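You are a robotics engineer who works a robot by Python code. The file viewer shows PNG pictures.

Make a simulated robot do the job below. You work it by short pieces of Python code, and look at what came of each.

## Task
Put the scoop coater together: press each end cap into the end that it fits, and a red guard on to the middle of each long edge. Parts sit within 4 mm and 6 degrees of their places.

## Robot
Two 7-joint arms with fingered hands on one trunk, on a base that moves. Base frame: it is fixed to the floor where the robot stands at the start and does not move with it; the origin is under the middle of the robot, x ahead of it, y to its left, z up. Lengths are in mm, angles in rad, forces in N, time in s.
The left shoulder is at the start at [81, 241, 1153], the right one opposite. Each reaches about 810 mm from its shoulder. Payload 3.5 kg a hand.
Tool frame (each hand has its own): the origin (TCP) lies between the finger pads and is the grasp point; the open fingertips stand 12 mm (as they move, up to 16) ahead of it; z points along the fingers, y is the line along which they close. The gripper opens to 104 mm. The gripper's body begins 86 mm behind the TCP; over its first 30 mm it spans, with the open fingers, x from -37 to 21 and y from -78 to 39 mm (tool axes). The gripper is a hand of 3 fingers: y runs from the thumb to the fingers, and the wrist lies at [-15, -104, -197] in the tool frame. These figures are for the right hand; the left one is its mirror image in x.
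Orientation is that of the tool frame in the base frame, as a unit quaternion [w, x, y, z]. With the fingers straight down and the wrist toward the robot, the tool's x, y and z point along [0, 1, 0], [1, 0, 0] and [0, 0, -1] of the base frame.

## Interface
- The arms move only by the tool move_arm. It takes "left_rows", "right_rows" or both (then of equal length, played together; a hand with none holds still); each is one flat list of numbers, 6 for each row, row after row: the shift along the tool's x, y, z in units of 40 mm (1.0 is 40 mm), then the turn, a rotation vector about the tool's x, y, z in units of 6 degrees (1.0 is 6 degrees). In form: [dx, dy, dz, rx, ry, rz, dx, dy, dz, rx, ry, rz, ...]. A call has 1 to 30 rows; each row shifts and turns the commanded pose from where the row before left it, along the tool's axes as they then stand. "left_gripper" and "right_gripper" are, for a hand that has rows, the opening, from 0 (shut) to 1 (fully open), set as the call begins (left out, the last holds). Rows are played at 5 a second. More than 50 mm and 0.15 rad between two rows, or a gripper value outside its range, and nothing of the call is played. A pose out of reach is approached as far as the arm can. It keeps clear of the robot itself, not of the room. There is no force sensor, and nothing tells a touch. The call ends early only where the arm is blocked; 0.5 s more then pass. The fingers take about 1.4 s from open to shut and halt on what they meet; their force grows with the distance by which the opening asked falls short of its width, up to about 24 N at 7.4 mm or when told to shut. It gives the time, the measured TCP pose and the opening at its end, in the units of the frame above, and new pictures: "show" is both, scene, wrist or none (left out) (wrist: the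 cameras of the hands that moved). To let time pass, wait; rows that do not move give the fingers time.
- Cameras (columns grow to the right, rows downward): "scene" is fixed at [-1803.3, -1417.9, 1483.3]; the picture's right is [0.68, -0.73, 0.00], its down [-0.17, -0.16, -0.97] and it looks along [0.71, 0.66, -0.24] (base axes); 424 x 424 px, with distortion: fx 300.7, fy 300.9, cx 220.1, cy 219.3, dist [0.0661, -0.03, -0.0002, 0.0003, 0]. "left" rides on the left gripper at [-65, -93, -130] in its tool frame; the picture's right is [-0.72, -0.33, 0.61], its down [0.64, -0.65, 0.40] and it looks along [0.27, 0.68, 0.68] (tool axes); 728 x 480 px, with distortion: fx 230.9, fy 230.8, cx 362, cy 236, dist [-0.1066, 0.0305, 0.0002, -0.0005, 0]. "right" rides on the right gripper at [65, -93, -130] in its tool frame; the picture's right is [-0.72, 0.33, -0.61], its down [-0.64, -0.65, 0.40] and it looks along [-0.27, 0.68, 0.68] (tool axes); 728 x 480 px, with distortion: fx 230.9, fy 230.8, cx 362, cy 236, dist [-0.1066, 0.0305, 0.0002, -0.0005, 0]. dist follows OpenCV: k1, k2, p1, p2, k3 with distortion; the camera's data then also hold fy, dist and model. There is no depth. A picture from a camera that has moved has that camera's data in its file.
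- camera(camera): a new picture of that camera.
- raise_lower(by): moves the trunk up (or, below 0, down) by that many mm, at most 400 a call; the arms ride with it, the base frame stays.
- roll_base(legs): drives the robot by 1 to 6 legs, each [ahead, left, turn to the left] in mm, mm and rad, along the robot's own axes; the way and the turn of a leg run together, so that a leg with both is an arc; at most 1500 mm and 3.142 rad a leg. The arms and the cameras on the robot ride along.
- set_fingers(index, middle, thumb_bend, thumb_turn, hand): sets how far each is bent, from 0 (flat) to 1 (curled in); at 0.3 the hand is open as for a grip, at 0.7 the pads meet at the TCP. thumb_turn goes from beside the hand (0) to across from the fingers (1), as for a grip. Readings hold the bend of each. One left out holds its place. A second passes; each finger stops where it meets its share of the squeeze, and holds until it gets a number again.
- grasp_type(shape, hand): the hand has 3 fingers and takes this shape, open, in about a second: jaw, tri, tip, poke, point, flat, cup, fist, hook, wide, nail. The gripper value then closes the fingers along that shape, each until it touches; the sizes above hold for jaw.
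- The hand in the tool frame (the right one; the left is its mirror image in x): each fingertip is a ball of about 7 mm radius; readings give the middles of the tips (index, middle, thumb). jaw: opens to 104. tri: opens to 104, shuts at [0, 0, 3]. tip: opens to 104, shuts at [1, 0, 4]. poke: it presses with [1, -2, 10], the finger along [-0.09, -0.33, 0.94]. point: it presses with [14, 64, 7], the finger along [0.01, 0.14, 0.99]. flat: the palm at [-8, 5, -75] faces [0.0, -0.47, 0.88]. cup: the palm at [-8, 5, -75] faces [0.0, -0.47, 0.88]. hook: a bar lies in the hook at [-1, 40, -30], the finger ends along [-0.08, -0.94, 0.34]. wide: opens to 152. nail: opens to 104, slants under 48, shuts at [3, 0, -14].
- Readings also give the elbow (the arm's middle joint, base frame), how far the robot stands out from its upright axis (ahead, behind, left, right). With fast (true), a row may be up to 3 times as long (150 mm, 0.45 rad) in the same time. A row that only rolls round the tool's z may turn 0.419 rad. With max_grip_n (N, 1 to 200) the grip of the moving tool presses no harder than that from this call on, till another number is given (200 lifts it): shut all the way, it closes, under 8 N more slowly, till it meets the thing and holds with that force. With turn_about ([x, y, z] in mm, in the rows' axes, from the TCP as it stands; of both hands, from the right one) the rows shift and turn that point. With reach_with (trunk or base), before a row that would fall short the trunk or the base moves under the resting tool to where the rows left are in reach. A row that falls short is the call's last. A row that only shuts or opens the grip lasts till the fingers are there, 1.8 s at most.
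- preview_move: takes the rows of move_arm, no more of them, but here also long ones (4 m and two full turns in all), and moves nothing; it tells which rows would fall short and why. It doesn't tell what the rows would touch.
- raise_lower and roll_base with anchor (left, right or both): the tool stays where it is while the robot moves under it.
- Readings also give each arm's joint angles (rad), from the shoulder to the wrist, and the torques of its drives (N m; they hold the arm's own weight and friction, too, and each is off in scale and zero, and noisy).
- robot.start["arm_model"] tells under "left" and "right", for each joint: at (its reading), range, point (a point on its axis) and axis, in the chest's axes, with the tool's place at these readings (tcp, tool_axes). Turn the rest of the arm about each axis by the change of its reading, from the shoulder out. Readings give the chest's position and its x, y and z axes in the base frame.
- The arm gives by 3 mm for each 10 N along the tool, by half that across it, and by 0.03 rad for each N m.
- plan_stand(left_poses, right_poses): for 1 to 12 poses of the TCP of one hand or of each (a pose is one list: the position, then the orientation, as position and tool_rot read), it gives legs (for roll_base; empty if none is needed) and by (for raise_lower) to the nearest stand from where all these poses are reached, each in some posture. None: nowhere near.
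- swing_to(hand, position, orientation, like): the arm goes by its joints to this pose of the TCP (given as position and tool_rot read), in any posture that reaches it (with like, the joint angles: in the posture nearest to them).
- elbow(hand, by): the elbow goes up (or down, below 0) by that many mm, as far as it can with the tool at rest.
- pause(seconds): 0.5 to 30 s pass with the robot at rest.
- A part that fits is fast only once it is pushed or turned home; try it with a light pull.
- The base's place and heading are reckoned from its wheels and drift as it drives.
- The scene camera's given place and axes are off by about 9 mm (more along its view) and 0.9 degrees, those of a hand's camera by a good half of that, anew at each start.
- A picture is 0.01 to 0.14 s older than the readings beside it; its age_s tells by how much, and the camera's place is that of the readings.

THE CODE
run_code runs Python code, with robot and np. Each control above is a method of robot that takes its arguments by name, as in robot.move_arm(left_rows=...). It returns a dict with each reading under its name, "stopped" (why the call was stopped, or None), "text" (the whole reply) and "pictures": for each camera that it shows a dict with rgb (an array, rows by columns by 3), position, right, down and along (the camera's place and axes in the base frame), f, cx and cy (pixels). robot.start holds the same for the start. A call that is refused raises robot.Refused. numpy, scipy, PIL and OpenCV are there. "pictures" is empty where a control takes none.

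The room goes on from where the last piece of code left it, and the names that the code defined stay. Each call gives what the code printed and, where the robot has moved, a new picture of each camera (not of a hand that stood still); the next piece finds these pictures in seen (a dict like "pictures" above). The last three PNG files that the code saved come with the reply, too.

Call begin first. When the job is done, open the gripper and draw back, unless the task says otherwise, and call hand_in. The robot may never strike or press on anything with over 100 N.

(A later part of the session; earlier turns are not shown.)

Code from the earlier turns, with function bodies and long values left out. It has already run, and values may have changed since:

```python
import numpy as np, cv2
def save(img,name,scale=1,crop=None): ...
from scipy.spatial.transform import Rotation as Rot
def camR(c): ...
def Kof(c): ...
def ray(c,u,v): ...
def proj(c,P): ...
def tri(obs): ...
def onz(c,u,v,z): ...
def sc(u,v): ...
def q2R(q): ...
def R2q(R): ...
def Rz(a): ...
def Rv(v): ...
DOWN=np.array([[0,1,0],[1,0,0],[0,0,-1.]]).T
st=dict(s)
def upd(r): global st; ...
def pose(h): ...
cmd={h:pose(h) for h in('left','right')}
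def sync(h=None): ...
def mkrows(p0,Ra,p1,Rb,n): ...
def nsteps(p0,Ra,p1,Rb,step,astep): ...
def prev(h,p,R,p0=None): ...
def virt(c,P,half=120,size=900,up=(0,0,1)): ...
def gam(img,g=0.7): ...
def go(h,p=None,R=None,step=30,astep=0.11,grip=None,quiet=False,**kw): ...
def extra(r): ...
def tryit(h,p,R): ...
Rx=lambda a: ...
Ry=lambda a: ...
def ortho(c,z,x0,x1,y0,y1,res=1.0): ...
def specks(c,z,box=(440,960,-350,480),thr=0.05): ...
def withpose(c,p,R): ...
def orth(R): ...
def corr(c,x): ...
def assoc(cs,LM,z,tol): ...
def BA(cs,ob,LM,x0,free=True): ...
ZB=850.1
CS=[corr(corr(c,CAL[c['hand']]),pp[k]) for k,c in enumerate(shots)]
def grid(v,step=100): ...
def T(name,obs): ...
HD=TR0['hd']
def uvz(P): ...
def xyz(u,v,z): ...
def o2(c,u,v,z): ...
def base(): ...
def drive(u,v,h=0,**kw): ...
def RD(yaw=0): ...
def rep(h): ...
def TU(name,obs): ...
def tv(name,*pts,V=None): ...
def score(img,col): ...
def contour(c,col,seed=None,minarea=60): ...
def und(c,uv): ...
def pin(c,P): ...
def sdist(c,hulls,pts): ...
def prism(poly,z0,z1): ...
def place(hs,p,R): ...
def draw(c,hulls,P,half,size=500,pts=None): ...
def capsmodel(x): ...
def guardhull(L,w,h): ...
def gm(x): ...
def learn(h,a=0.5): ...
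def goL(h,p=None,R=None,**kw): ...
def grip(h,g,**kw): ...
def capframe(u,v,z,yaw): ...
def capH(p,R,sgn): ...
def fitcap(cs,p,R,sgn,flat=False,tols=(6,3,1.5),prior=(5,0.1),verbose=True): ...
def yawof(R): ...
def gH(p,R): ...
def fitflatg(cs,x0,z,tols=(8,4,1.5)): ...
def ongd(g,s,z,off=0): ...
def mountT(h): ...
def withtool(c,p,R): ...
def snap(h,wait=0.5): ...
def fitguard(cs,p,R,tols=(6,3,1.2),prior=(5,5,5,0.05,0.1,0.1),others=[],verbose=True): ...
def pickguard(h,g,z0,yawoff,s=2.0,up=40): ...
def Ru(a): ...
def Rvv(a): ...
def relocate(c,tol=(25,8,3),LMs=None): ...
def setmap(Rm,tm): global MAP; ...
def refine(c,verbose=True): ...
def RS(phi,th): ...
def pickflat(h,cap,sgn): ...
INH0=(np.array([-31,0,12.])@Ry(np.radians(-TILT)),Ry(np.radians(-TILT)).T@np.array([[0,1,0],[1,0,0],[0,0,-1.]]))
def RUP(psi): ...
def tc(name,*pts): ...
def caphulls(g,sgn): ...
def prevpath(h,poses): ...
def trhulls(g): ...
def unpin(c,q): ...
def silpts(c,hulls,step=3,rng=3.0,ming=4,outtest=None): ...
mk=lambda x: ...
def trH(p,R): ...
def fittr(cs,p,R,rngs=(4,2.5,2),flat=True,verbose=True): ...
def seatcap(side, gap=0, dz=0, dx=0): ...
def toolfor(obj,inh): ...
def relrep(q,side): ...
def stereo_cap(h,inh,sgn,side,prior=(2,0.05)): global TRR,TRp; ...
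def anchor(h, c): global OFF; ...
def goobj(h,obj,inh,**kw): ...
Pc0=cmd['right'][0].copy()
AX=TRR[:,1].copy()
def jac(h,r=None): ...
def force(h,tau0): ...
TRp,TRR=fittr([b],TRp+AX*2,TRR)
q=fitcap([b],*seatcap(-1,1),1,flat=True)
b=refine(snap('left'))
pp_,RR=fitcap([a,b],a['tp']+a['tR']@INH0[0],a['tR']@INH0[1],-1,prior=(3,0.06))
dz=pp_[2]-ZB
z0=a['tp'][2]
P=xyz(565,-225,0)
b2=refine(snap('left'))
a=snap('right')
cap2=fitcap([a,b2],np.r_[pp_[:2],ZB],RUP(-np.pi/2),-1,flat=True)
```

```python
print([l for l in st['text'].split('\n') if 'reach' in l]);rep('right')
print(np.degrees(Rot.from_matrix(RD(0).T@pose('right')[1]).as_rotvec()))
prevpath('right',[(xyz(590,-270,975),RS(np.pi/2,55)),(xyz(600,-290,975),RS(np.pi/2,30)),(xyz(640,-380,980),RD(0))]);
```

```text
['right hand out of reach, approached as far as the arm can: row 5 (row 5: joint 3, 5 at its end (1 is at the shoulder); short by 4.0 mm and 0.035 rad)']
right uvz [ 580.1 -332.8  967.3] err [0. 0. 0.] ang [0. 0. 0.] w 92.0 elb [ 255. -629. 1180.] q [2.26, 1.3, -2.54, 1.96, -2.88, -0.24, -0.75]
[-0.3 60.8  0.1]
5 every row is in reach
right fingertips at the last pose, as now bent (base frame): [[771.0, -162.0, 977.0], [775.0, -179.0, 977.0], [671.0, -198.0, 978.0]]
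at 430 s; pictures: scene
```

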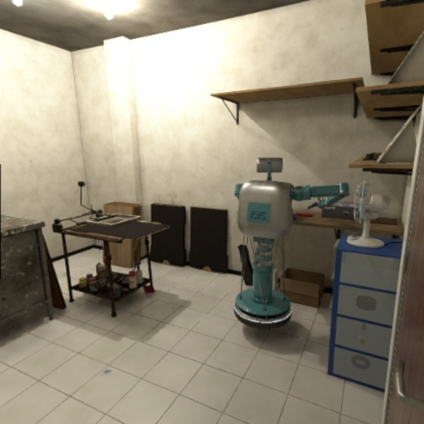

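```python
goL('right',xyz(590,-270,975),RS(np.pi/2,55),step=20,astep=0.09)
goL('right',xyz(600,-290,975),RS(np.pi/2,30),step=20,astep=0.09)
a=refine(snap('right'))
goL('right',xyz(680,-420,1000),RD(0),step=20,astep=0.09)
b2=refine(snap('left'))
cap2=fitcap([a,b2],*cap2,-1,flat=True);print(uvz(cap2[0]),yawof(cap2[1]))
G=cap2[0]+cap2[1]@[-6,48,6.6];yw=yawof(cap2[1])-np.pi/2
prevpath('left',[(G+[0,0,65],RD(yw)),(G,RD(yw)),(G+[0,0,100],RD(yw)),(xyz(628,130,990),RD(-np.pi/2)),(xyz(628,85,898),RD(-np.pi/2))])
goL('left',G+[0,0,65],RD(yw),grip=0.36,astep=0.1,step=20)
b=refine(snap('left'))
save(np.hstack([draw(c,capH(*cap2,-1),cap2[0]+[0,0,30],70,500) for c in(a,b2,b)]),'a.png')
```

```text
right uvz [ 590.5 -269.5  976.8] err [0.5 0.5 1.8] ang [-0.1  0.2 -0. ] w 92.0 elb [ 301. -607. 1204.] q [2.23, 1.13, -2.44, 2.07, -2.81, 0.03, -0.74]
right uvz [ 600.9 -290.3  974. ] err [ 0.9 -0.3 -1. ] ang [ 0.1 -0.3  0.2] w 92.0 elb [ 317. -586. 1250.] q [2.41, 0.99, -2.48, 2.1, -2.01, 0.41, -1.59]
refine n 17 d [ 0.7  0.2 -0.2] [-1.7  1.1  0.9] res 0.09
right uvz [ 681.8 -421.7 1000. ] err [ 1.8 -1.7  0. ] ang [ 0.1  0.1 -0. ] w 92.0 elb [ 337. -574. 1241.] q [2.31, 0.95, -2.19, 1.7, -1.74, 0.9, -2.31]
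refine n 15 d [-0.1 -1.5 -0.3] [-0.3  0.7  0.1] res 0.08
fit dx [0.2 0.  0.5] n [112, 196] med 0.18
[ 563.4 -211.8  850.1] 0.008983035037692932
13 every row is in reach
left fingertips at the last pose, as now bent (base frame): [[580.0, 233.0, 894.0], [596.0, 238.0, 894.0], [571.0, 285.0, 895.0]]
left uvz [ 557.4 -218.7  961.4] err [-0.1 -0.2 -1.7] ang [ 0.2 -0.1  0.1] w 36.5 elb [ 451.  121. 1062.] q [1.4, 0.03, -1.06, 1.4, 1.33, -1.36, -0.35]
refine n 3 d [-0.4 -0.3  0.1] [-0.5 -0.6 -1.3] res 0.06
at 438 s; pictures: scene, right, left, a.png
```

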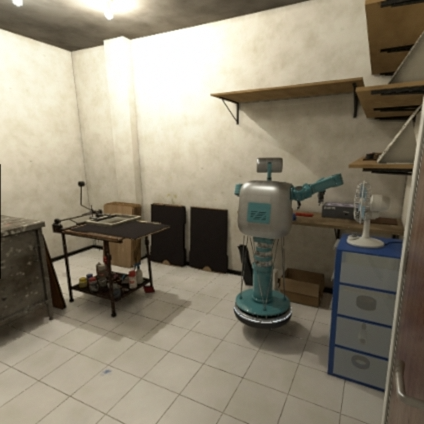

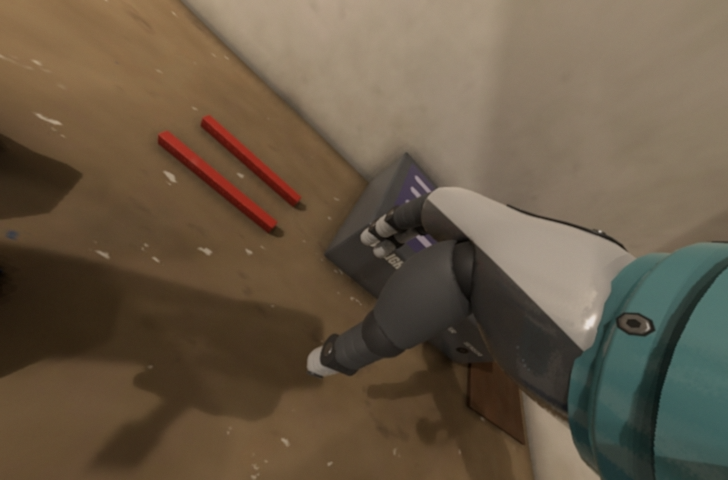

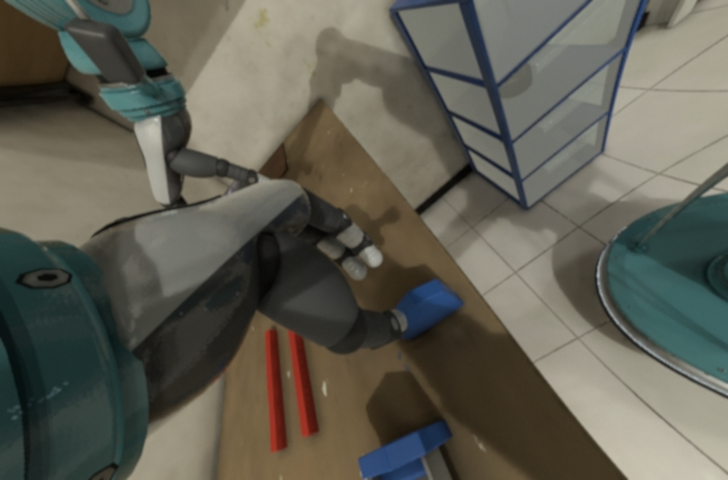

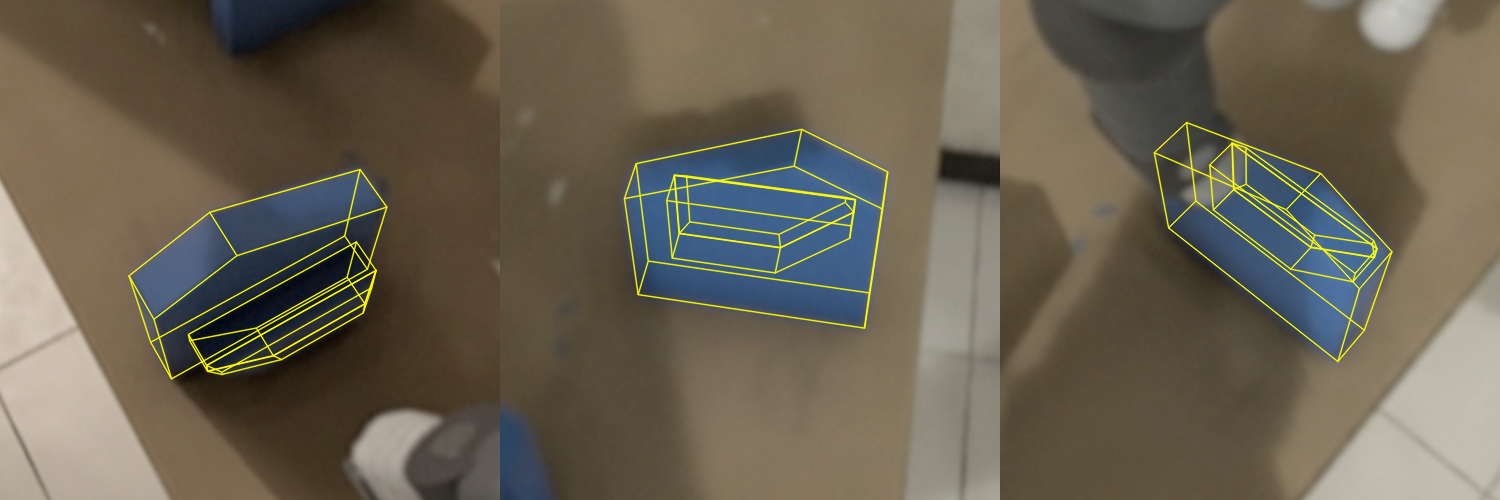

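```python
G=cap2[0]+cap2[1]@[-6,47.5,6.6]
goL('left',G+[0,0,25],RD(yw),step=10)
goL('left',G,RD(yw),step=6)
grip('left',0.2,max_grip_n=6);grip('left',0.0,max_grip_n=6);upd(robot.pause(seconds=1.0));grip('left',0.0,max_grip_n=20)
b=refine(snap('left',1.0))
q=fitcap([b],*cap2,-1,prior=(1.5,0.04))
inh=(b['tR'].T@(q[0]-b['tp']),b['tR'].T@q[1]);print(inh[0],inh[1].round(3).tolist())
go('left',G+[0,0,10],step=3)
goL('left',G+[0,0,95],step=12);print(st['left_grip_width'])
assert st['left_grip_width']>4
goL('left',xyz(628,150,990),RD(-np.pi/2),step=25)
goL('left',*toolfor(seatcap(1,50,45),inh),step=12)
goL('right',xyz(640,-120,990),RD(0),grip=0.76,step=25)
goL('right',TRp+TRR@[0,-50,100],TRR@DOWN,step=15)
a=refine(snap('right'));b=refine(snap('left'))
TRp,TRR=fittr([a,b],TRp,TRR)
save(np.hstack([draw(c,trH(TRp,TRR),TRp+[0,0,25],130,700) for c in(a,b)]),'a.png')
```

```text
left uvz [ 556.7 -217.9  922.7] err [-0.8  0.6  0.1] ang [ 0.2 -0.1  0.1] w 36.5 elb [ 443.  122. 1042.] q [1.32, 0.04, -1.1, 1.4, 1.29, -1.3, -0.38]
left uvz [ 558.2 -217.4  898.6] err [0.7 1.1 1. ] ang [-0.1  0.4  0.1] w 36.5 elb [ 440.  126. 1029.] q [1.28, 0.04, -1.11, 1.38, 1.27, -1.27, -0.42]
left grip 21.5 [[-5.8, 17.6, 3.9], [10.2, 17.7, 2.5], [-0.6, -19.1, 3.0]] []
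left grip 8.0 [[-5.9, 10.8, 4.4], [10.6, 12.6, 3.9], [0.3, -14.1, 3.2]] []
left grip 7.1 [[-5.1, 10.2, 4.1], [10.3, 10.8, 3.6], [0.3, -13.0, 2.5]] []
fit dx [ 0.5  1.5 -0.6  2.6  1.1 -2. ] n [179] med 0.15
[ 7.2 -9.3 48.2] [[1.0, -0.004, -0.021], [0.021, 0.033, 0.999], [-0.003, -0.999, 0.033]]
left uvz [ 557.3 -218.2  907.6] err [-0.2  0.2  0. ] ang [-0.3  0.2 -0.1] w 6.6 elb [ 437.  122. 1034.] q [1.29, 0.04, -1.11, 1.39, 1.28, -1.28, -0.4]
left uvz [ 557.5 -218.6  992.1] err [ 0.  -0.1 -0.5] ang [-0.3  0.2 -0.1] w 6.9 elb [ 456.  115. 1076.] q [1.44, 0.01, -1.02, 1.39, 1.36, -1.42, -0.33]
6.9
left uvz [628.5 150.3 990.2] err [0.5 0.3 0.2] ang [0.  0.  0.1] w 6.3 elb [ 394.  322. 1080.] q [1.36, 0.72, -0.75, 1.3, 1.71, -1.71, -1.03]
left uvz [624.1 132.3 942.8] err [ 0.3 -0.  -0.8] ang [ 0.1  0.1 -0.4] w 6.5 elb [ 381.  319. 1055.] q [1.23, 0.72, -0.74, 1.36, 1.69, -1.6, -1.03]
right uvz [ 640.4 -117.7  988.4] err [ 0.4  2.3 -1.6] ang [-0.1  0.1 -0. ] w 78.3 elb [ 439. -383. 1274.] q [2.19, 0.21, -2.01, 1.68, -1.84, 1.13, -1.57]
right uvz [634.3 -72.7 950.1] err [ 0.8 -0.5  0. ] ang [ 0.1 -0.1 -0.4] w 78.3 elb [ 450. -335. 1250.] q [2.1, 0.06, -2.02, 1.6, -1.9, 1.12, -1.48]
refine n 20 d [-0.1 -1.1  0.3] [ 0.9 -0.6  0.1] res 0.08
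refine n 4 d [-0.7 -1.5  0. ] [-0.5 -0.1  2.1] res 0.04
trough dx [0.13, -0.42, 0.22] [198, 70] 0.15 at [632.9 -22.6 850.1] yaw deg 0.91
at 459 s; pictures: scene, right, left, a.png
```

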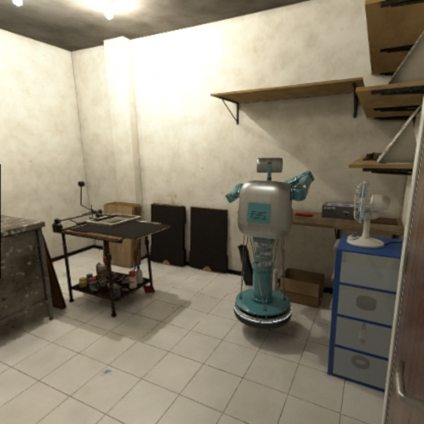

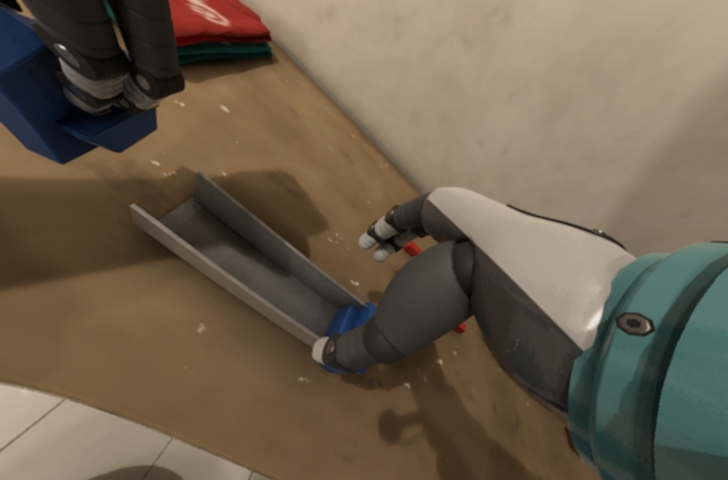

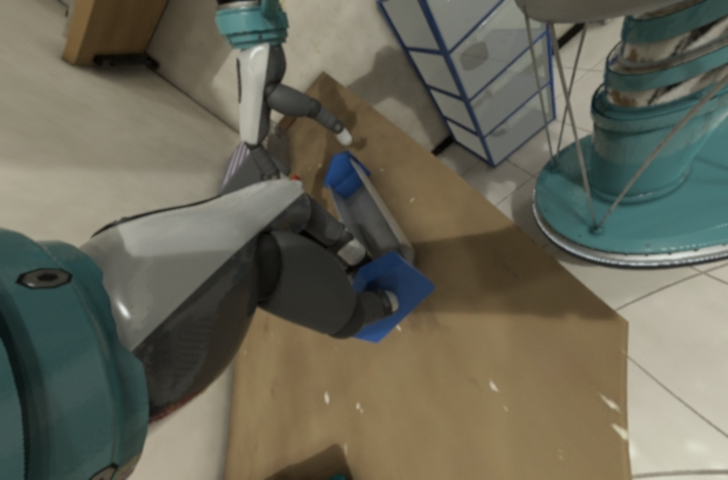

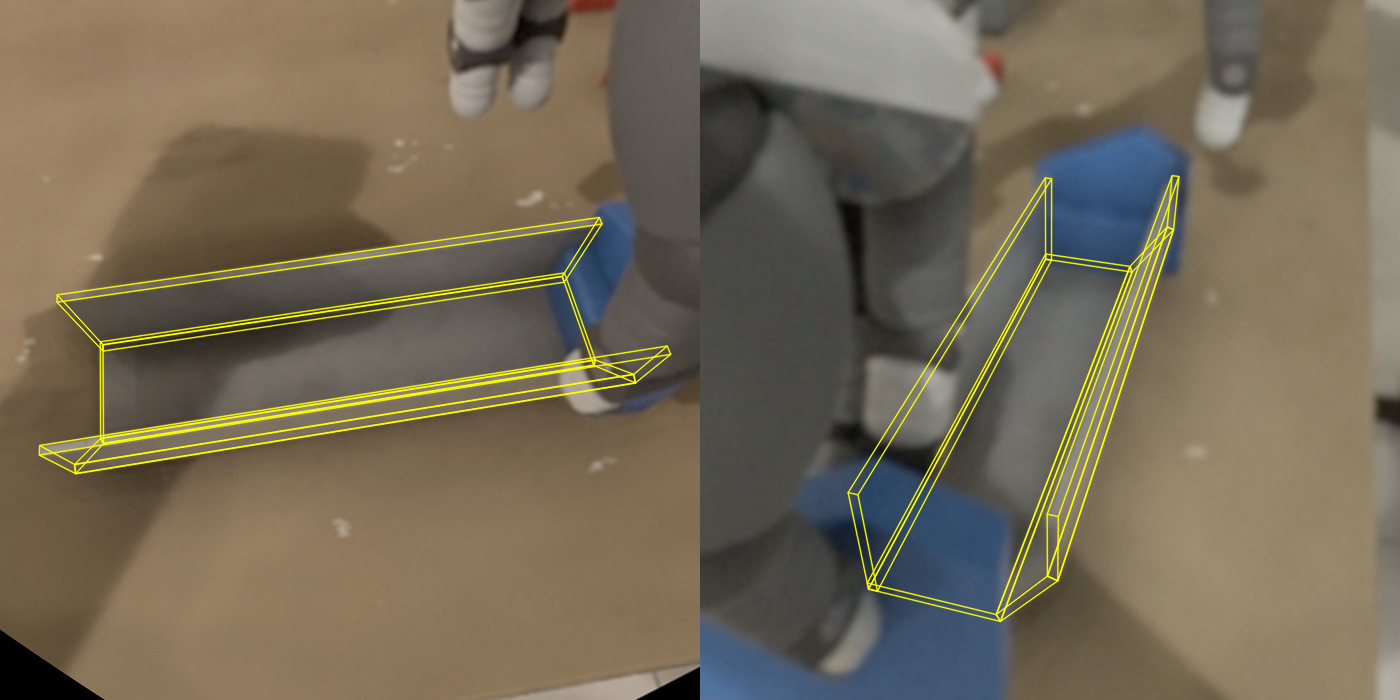

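```python
goL('right',TRp+TRR@[1,-52,38],TRR@DOWN,step=8)
grip('right',0.62,max_grip_n=8);grip('right',0.0,max_grip_n=8);upd(robot.pause(seconds=1));grip('right',0.0,max_grip_n=200)
a=refine(snap('right',1.0));TRp,TRR=fittr([a],TRp,TRR)
goL('left',*toolfor(seatcap(1,30,20),inh),step=12)
goL('left',*toolfor(seatcap(1,26,5),inh),step=6)
q,inh,c=stereo_cap('left',inh,-1,1)
anchor('left',c)
goobj('left',seatcap(1,17,1.0),inh,step=4)
q,inh,c=stereo_cap('left',inh,-1,1,prior=(1,0.02))
```

```text
right uvz [635.  -73.8 889. ] err [0.2 0.8 0.9] ang [-0.1  0.1  0.1] w 78.3 elb [ 462. -336. 1200.] q [1.95, 0.06, -2.05, 1.57, -2.06, 1.1, -1.42]
right grip 64.4 [[6.5, 40.8, 3.8], [-11.7, 39.3, 3.4], [-0.2, -39.8, 2.8]] []
right grip 55.8 [[6.0, 35.8, 4.6], [-11.6, 35.7, 3.9], [0.2, -36.0, 3.8]] []
right grip 52.0 [[5.5, 34.2, 4.6], [-10.7, 35.1, 4.0], [-0.5, -35.1, 3.2]] []
refine n 12 d [-0.  -0.3  0.4] [-0.3  0.  -0.3] res 0.04
trough dx [0.15, -0.1, -0.15] [197] 0.15 at [633.  -22.7 850.1] yaw deg 0.83
left uvz [625.  110.4 919.4] err [ 0.7 -1.4  0.8] ang [0.3 0.2 0.1] w 6.4 elb [ 382.  313. 1041.] q [1.19, 0.69, -0.76, 1.39, 1.65, -1.54, -1.0]
left uvz [623.7 107.5 903.6] err [-0.6 -0.3 -0. ] ang [-0.2 -0.1  0.1] w 7.3 elb [ 380.  312. 1034.] q [1.16, 0.68, -0.76, 1.38, 1.64, -1.51, -1.03]
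refine n 11 d [-0.  -1.4  0.1] [-1.2 -0.5 -0.3] res 0.06
refine n 4 d [-0.1 -2.4  0.5] [ 0.3 -1.   0.8] res 0.06
trough dx [0.2, 0.04, -0.16] [173, 66] 0.13 at [633.2 -22.7 850.1] yaw deg 0.74
fit dx [ 3.5  2.3  1.6  1.9 -4.9  2.5] n [62, 171] med 0.18
plug offset in trough frame (across,along,up) [ 4.1 23.5  7.5] rot deg [ 0.  -3.2  1.6]
left uvz [624.3 101.2 899.6] err [ 2.2 -0.2  1.8] ang [-0.1 -0.6  0.1] w 7.3 elb [ 390.  307. 1036.] q [1.18, 0.64, -0.78, 1.31, 1.65, -1.55, -1.04]
refine n 11 d [-0.1 -1.7  0.1] [-0.5 -0.6 -0.6] res 0.06
refine n 3 d [-0.8 -1.7 -0. ] [-0.2  0.2 -0.6] res 0.01
trough dx [-0.28, -0.16, 0.2] [155, 63] 0.13 at [633.  -22.8 850.1] yaw deg 0.85
fit dx [ 0.1 -0.1 -0.3 -0.3 -0.4  1. ] n [182, 175] med 0.17
plug offset in trough frame (across,along,up) [ 1.6 17.7  1.6] rot deg [-0.1 -0.5  0.5]
at 470 s; pictures: scene, right, left, a.png
```

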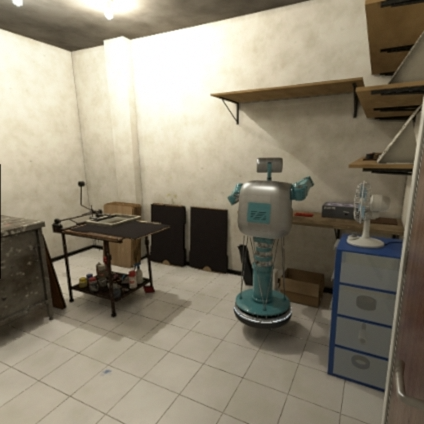

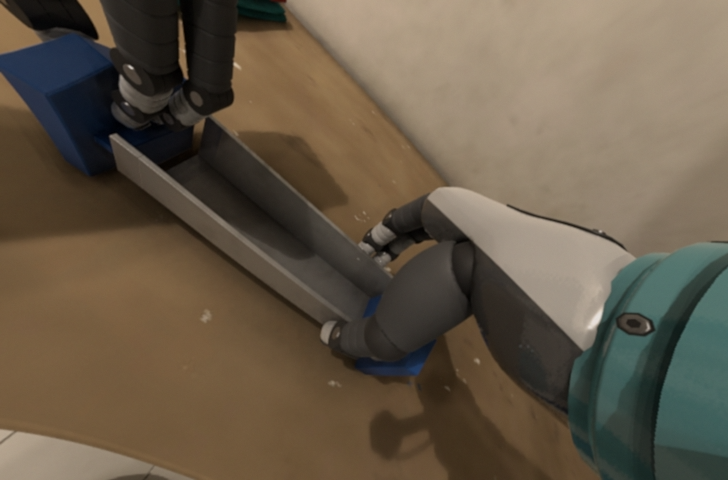

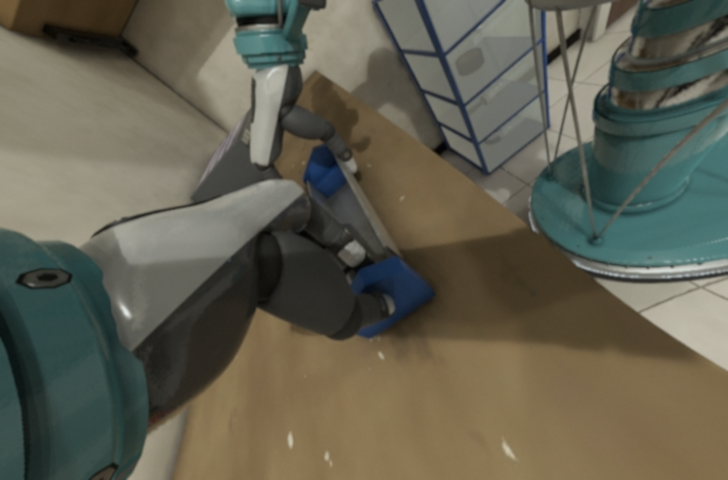

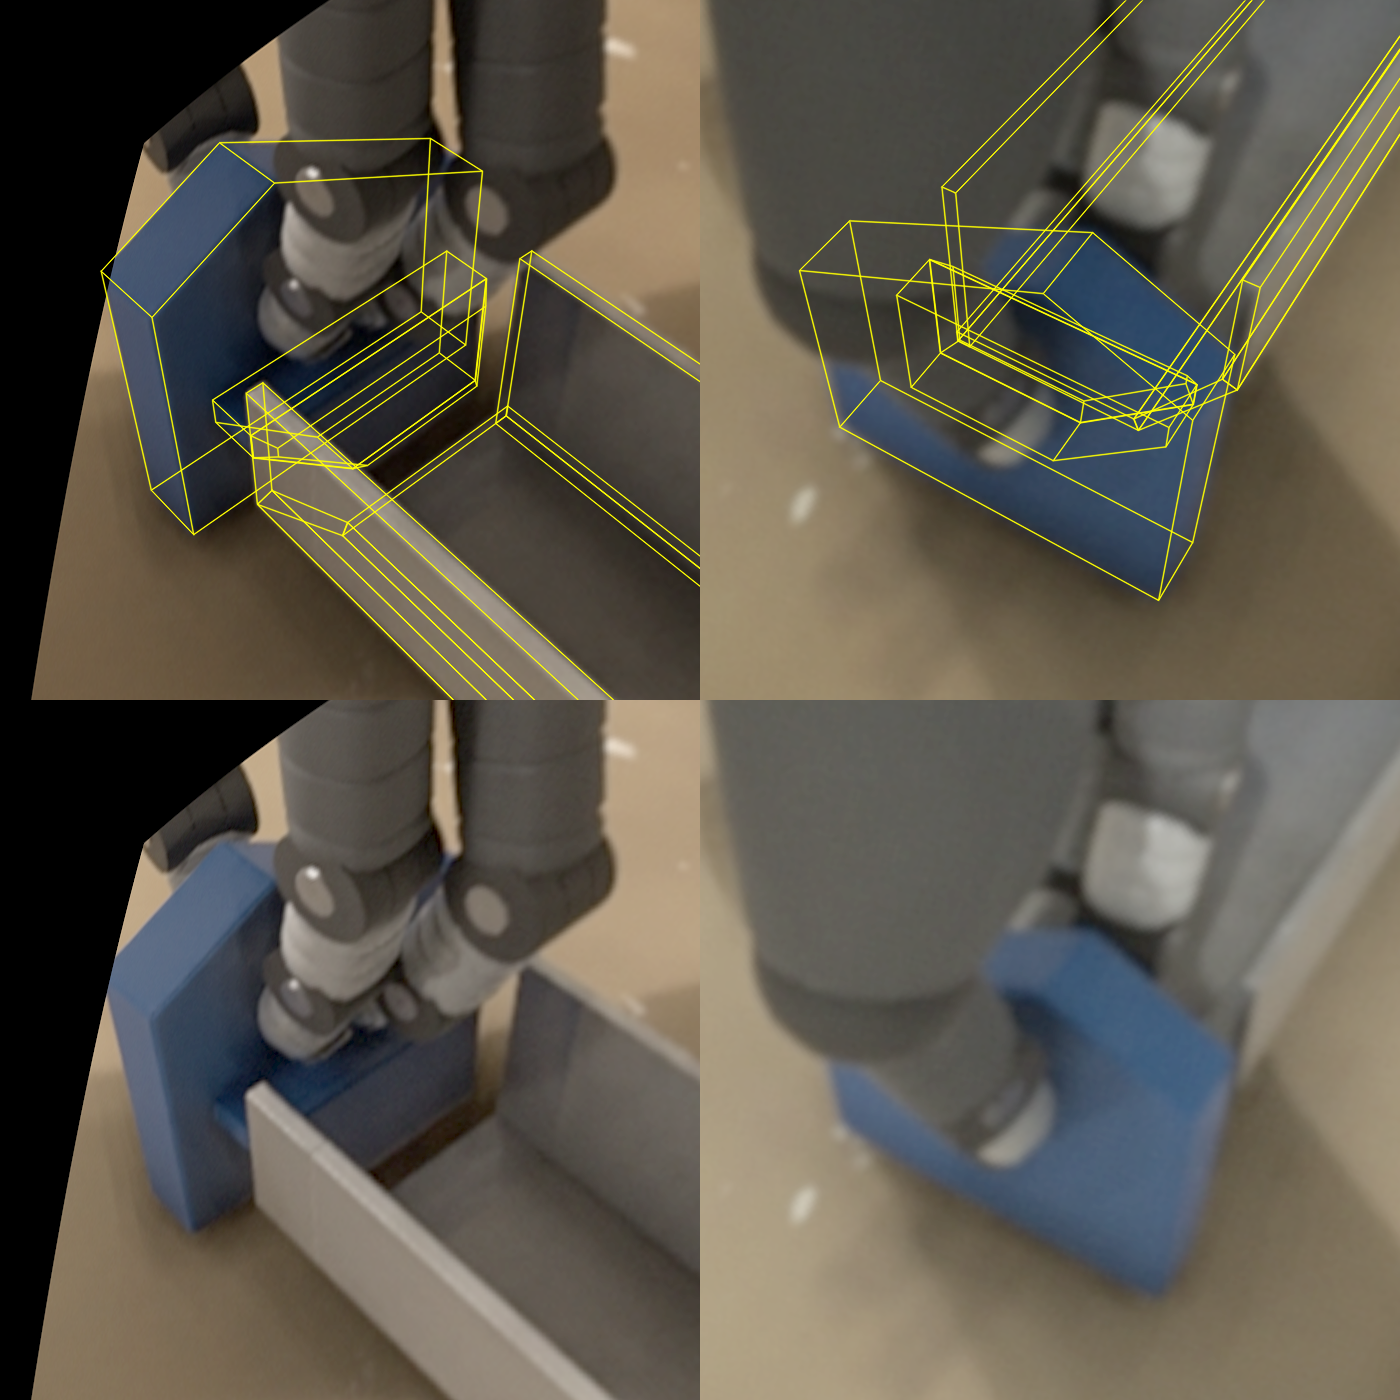

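```python
anchor('left',c)
goobj('left',seatcap(1,14.5,0.5),inh,step=1.5)
q,inh,c=stereo_cap('left',inh,-1,1,prior=(1,0.02))
anchor('left',c)
tL0=np.array(st['left_joint torques']);tR0=np.array(st['right_joint torques'])
for g in(12,9,7,5):
    goobj('left',seatcap(1,g,0.3),inh,step=1.5,quiet=True);print(g,uvz(pose('left')[0]-cmd['left'][0]),force('left',tL0),force('right',tR0))
q,inh,c=stereo_cap('left',inh,-1,1,prior=(2,0.04))
```

```text
left uvz [622.   97.4 898.4] err [ 1.2 -0.8  1.6] ang [ 0.1 -0.2 -0.2] w 7.3 elb [ 393.  297. 1033.] q [1.18, 0.63, -0.79, 1.3, 1.65, -1.56, -1.05]
refine n 12 d [-0.1 -1.6  0. ] [-1.  -0.5 -0.8] res 0.06
trough dx [0.05, -0.2, 0.03] [147, 58] 0.15 at [633.  -23.  850.1] yaw deg 0.86
fit dx [-0.5 -0.5 -0.7  0.7 -0.3 -0.2] n [187, 167] med 0.16
plug offset in trough frame (across,along,up) [ 0.1 15.8 -1.1] rot deg [ 0.5  0.  -0.5]
12 [1.  0.8 0.1] [0.  0.3 0.5] [-0.1  0.2 -0. ]
9 [ 1.3 -0.2  0.3] [0.2 0.1 0.8] [ 0.2 -0.1 -0.1]
7 [ 0.1 -0.4  1.5] [-0.   0.2  0.5] [ 0.1 -0.2  0. ]
5 [ 1.4 -1.5  0.8] [ 0.1 -0.   0.3] [-0.   0.1  0.2]
refine n 8 d [ 0.  -1.1  0.2] [ 0.3 -0.  -0.1] res 0.07
trough dx [-0.34, -0.76, 0.75] [122, 56] 0.25 at [632.7 -23.8 850.1] yaw deg 1.29
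fit dx [ 0.   0.4  0.3 -0.3  1.9  1.2] n [182, 172] med 0.13
plug offset in trough frame (across,along,up) [0.2 5.2 0.5] rot deg [-0.1  1.3  0.3]
at 475 s; pictures: scene, left, a.png
```

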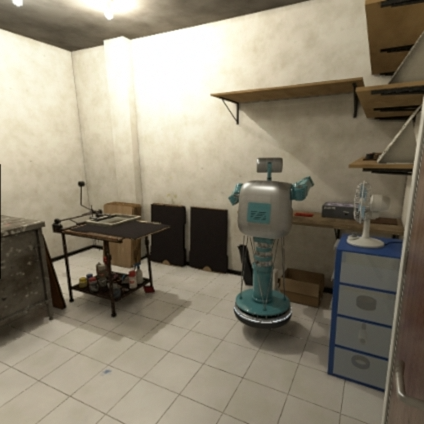

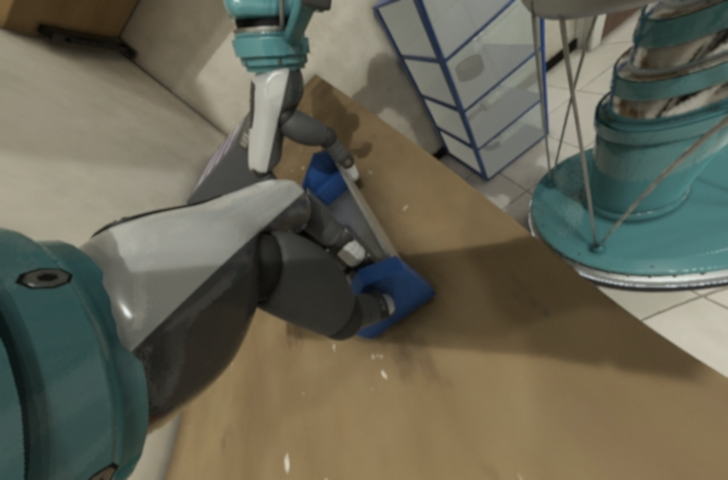

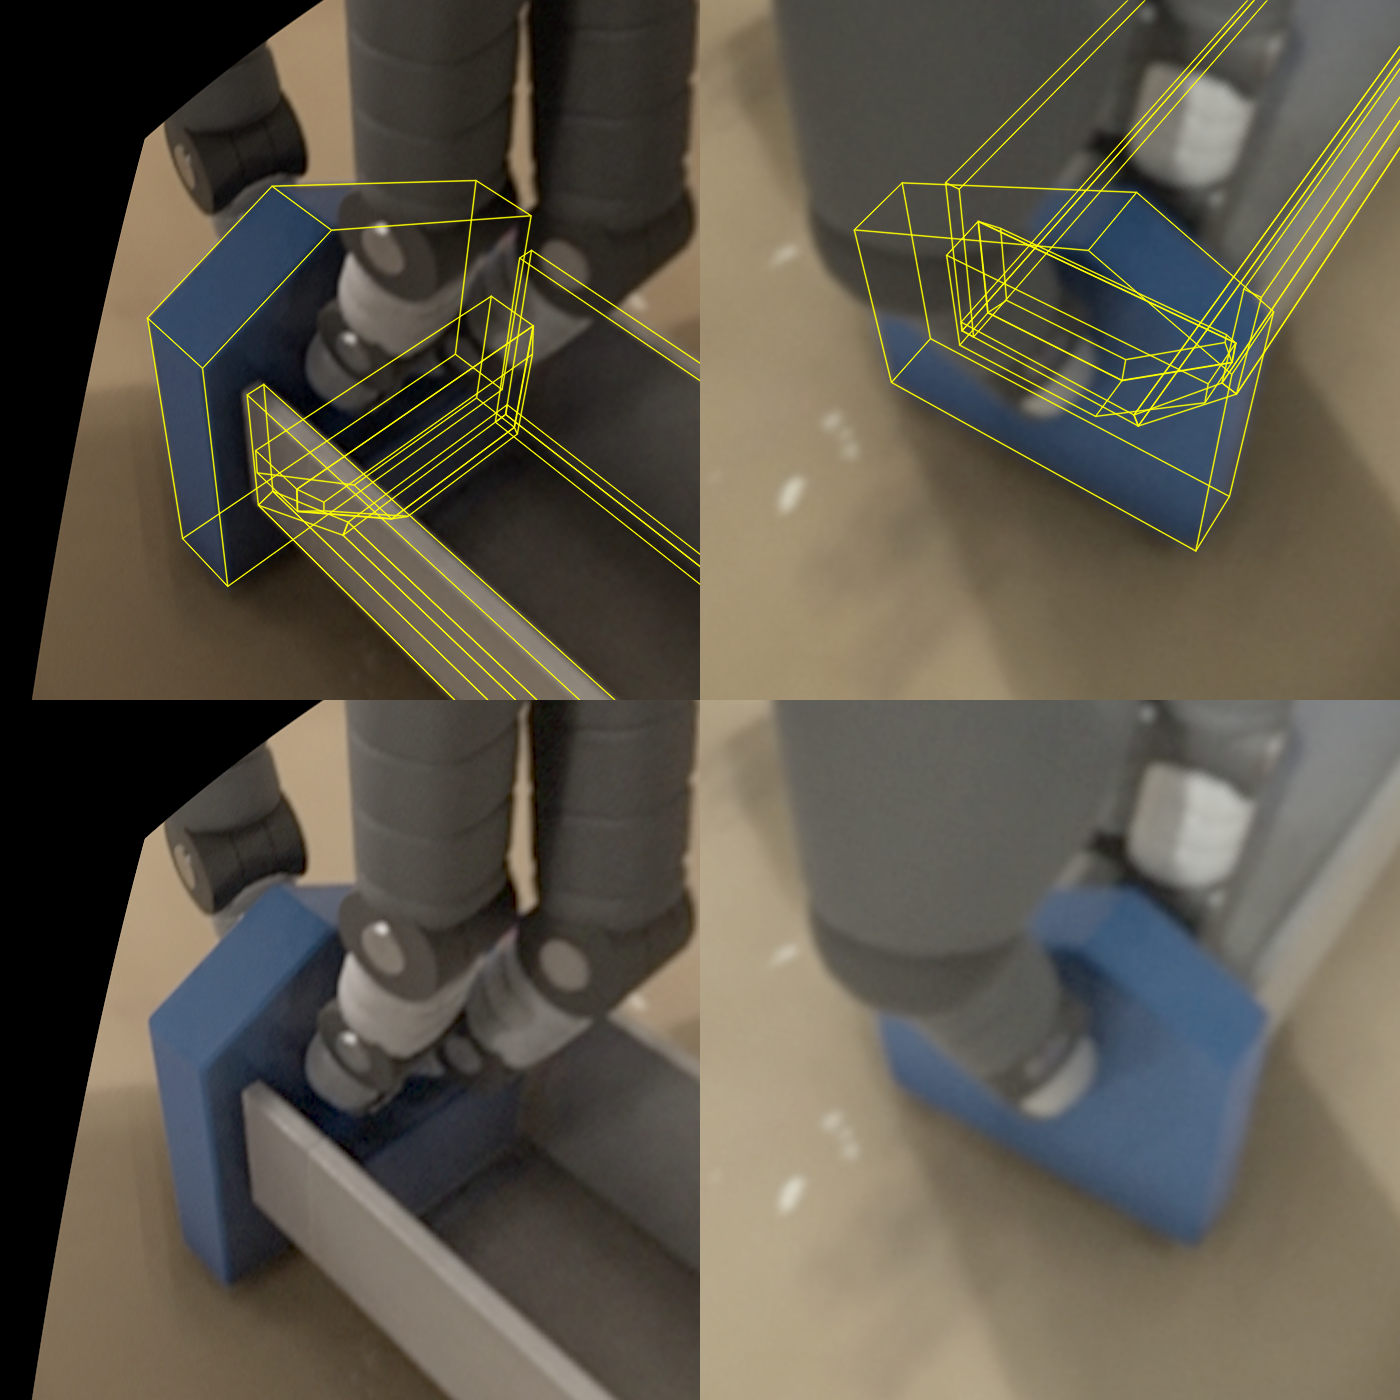

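```python
anchor('left',c)
goobj('left',seatcap(1,3,0.0),inh,step=1,quiet=True)
Pc0=cmd['left'][0].copy();AX=-TRR[:,1].copy()
for d in(2,4,6,8,10,12,14,16,18):
    go('left',Pc0+AX*d,step=1,quiet=True);F=force('left',tL0);print(d,uvz(pose('left')[0]-cmd['left'][0]),F,force('right',tR0))
    if F[1]<-12: break
TRp=TRp+AX*6
q,inh2,c=stereo_cap('left',(inh[0]-[0,2,0],inh[1]),-1,1,prior=(2,0.04))
for d in(8,4,0,-2,-4):
    go('left',Pc0+AX*d,step=1.5,quiet=True);print(d,uvz(pose('left')[0]-cmd['left'][0]),force('left',tL0),force('right',tR0))
TRp=TRp-AX*8
q,inh2,c=stereo_cap('left',inh,-1,1,prior=(2,0.04))
```

```text
2 [0.4 1.1 1. ] [-0.5 -2.2 -0.9] [ 0.4  0.6 -0. ]
4 [-0.7  0.5 -0.3] [-0.1 -3.9 -0.2] [ 0.5  2.7 -0.2]
6 [0.4 1.6 0.7] [ 0.5 -5.6 -0.2] [ 0.3  4.5 -0.3]
8 [0.3 1.8 0.7] [ 0.4 -6.8  0.5] [-0.1  5.5 -0.3]
10 [0.6 2.  0.9] [-0.1 -8.   0.7] [-0.1  6.7 -0.4]
12 [1.1 2.8 0.4] [ 0.2 -9.5  1. ] [ 0.1  8.3 -0.6]
14 [-0.6  4.4  0.7] [  0.4 -11.2   0.4] [ 0.2  9.3 -0.5]
16 [-0.4  4.8  1.2] [  0.4 -13.   -0.3] [ 0.  11.3 -1.1]
refine n 8 d [ 0.3 -0.3  0.3] [ 0.6 -0.7 -0.7] res 0.04
refine n 4 d [-0.2 -2.1  0.1] [-0.1  0.1  1. ] res 0.04
trough dx [-0.52, 0.17, 2.73] [119, 56] 0.11 at [632.3 -29.6 850.1] yaw deg 2.86
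fit dx [-2.8  0.4 -0.  -1.   0.1  2.1] n [193, 179] med 0.16
plug offset in trough frame (across,along,up) [-0.   0.6  0.4] rot deg [0.  0.1 0.1]
8 [1.4 1.1 0.1] [-1.4 -6.1  1.2] [ 0.6  7.  -0.4]
4 [ 0.  -0.1  0.4] [-1.6 -3.6 -0.6] [ 1.2  5.  -0.6]
0 [ 1.4 -0.2  1.5] [-2.6 -0.5  0.8] [ 1.7  1.8 -0.4]
-2 [ 1.3 -1.1  0.8] [-2.9  1.   0.5] [ 2.4 -0.4 -0.3]
-4 [ 1.2 -1.2  1.1] [-2.2  2.9  0.3] [ 2.2 -2.6 -0.1]
refine n 8 d [-0.4 -0.7  0.4] [-0.9 -0.4  0.1] res 0.06
refine n 4 d [-1.3 -2.  -0.1] [ 0.4  0.2 -0.4] res 0.09
trough dx [-0.83, 0.02, -2.28] [119, 56] 0.13 at [631.3 -21.7 850.1] yaw deg 1.55
fit dx [-1.4 -1.1 -0.   0.4  0.7  0.6] n [171, 170] med 0.18
plug offset in trough frame (across,along,up) [0.2 1.9 0.3] rot deg [0.2 0.1 0.1]
at 487 s; pictures: scene, a.png
```

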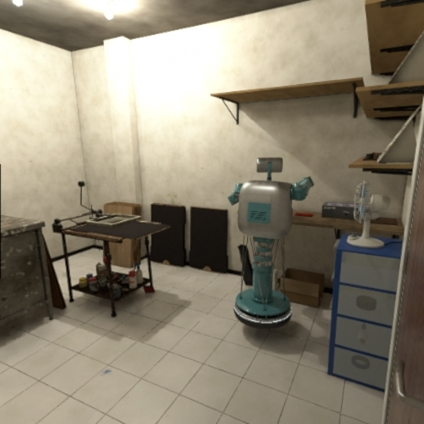

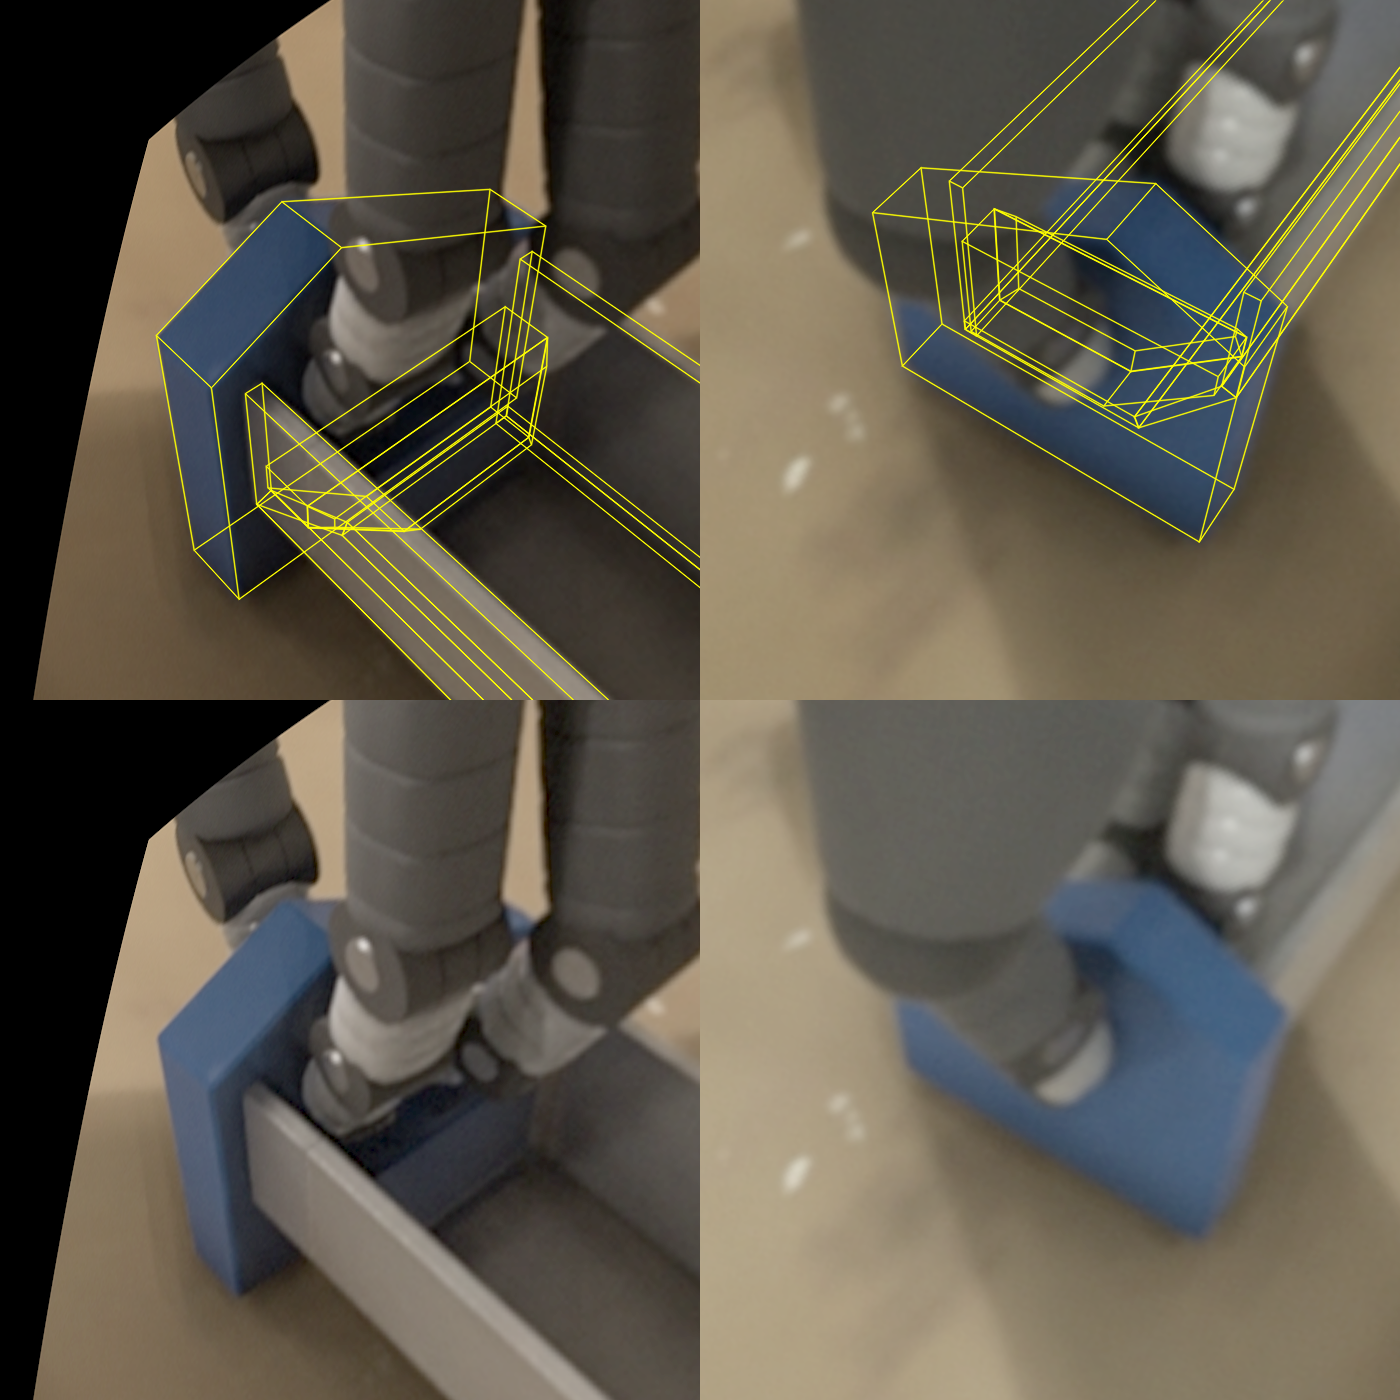

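```python
rs=[c for c in CS if c['hand']=='right'];a_press,a_pull=rs[-2],rs[-1]
for d in(-6,-8):
    go('left',Pc0+AX*d,step=1.5,quiet=True);print(d,uvz(pose('left')[0]-cmd['left'][0]),force('left',tL0),force('right',tR0))
a3=refine(snap('right'))
for d in(-2,1):
    go('left',Pc0+AX*d,step=1.5,quiet=True);print(d,uvz(pose('left')[0]-cmd['left'][0]),force('left',tL0),force('right',tR0))
a4=refine(snap('right'))
ims=[]
for c,dy in((a_press,-8),(a_pull,0),(a3,3),(a4,-2)):
    ims.append(grid(virt(c,TRp+TRR@[-30,100+dy,40],28,700)))
save(np.vstack([np.hstack(ims[:2]),np.hstack(ims[2:])]),'a.png')
```

```text
-6 [ 1.6 -2.8  0.6] [-2.9  4.6  0.9] [ 2.3 -4.5  0.2]
-8 [ 1.3 -3.5  1.2] [-2.4  6.5  1.2] [ 2.1 -6.3  0.6]
refine n 9 d [-0.2 -0.1  0.9] [ 0.8 -0.8 -0.1] res 0.06
-2 [0.3 0.4 1.4] [-0.7  2.2  0.1] [ 1.4 -3.   0.3]
1 [1.2 0.5 0.1] [-0.7 -1.  -1. ] [ 0.6 -0.6  0.2]
refine n 8 d [ 0.  -0.4  0.1] [ 0.4 -0.4 -0.4] res 0.08
at 492 s; pictures: scene, a.png
```

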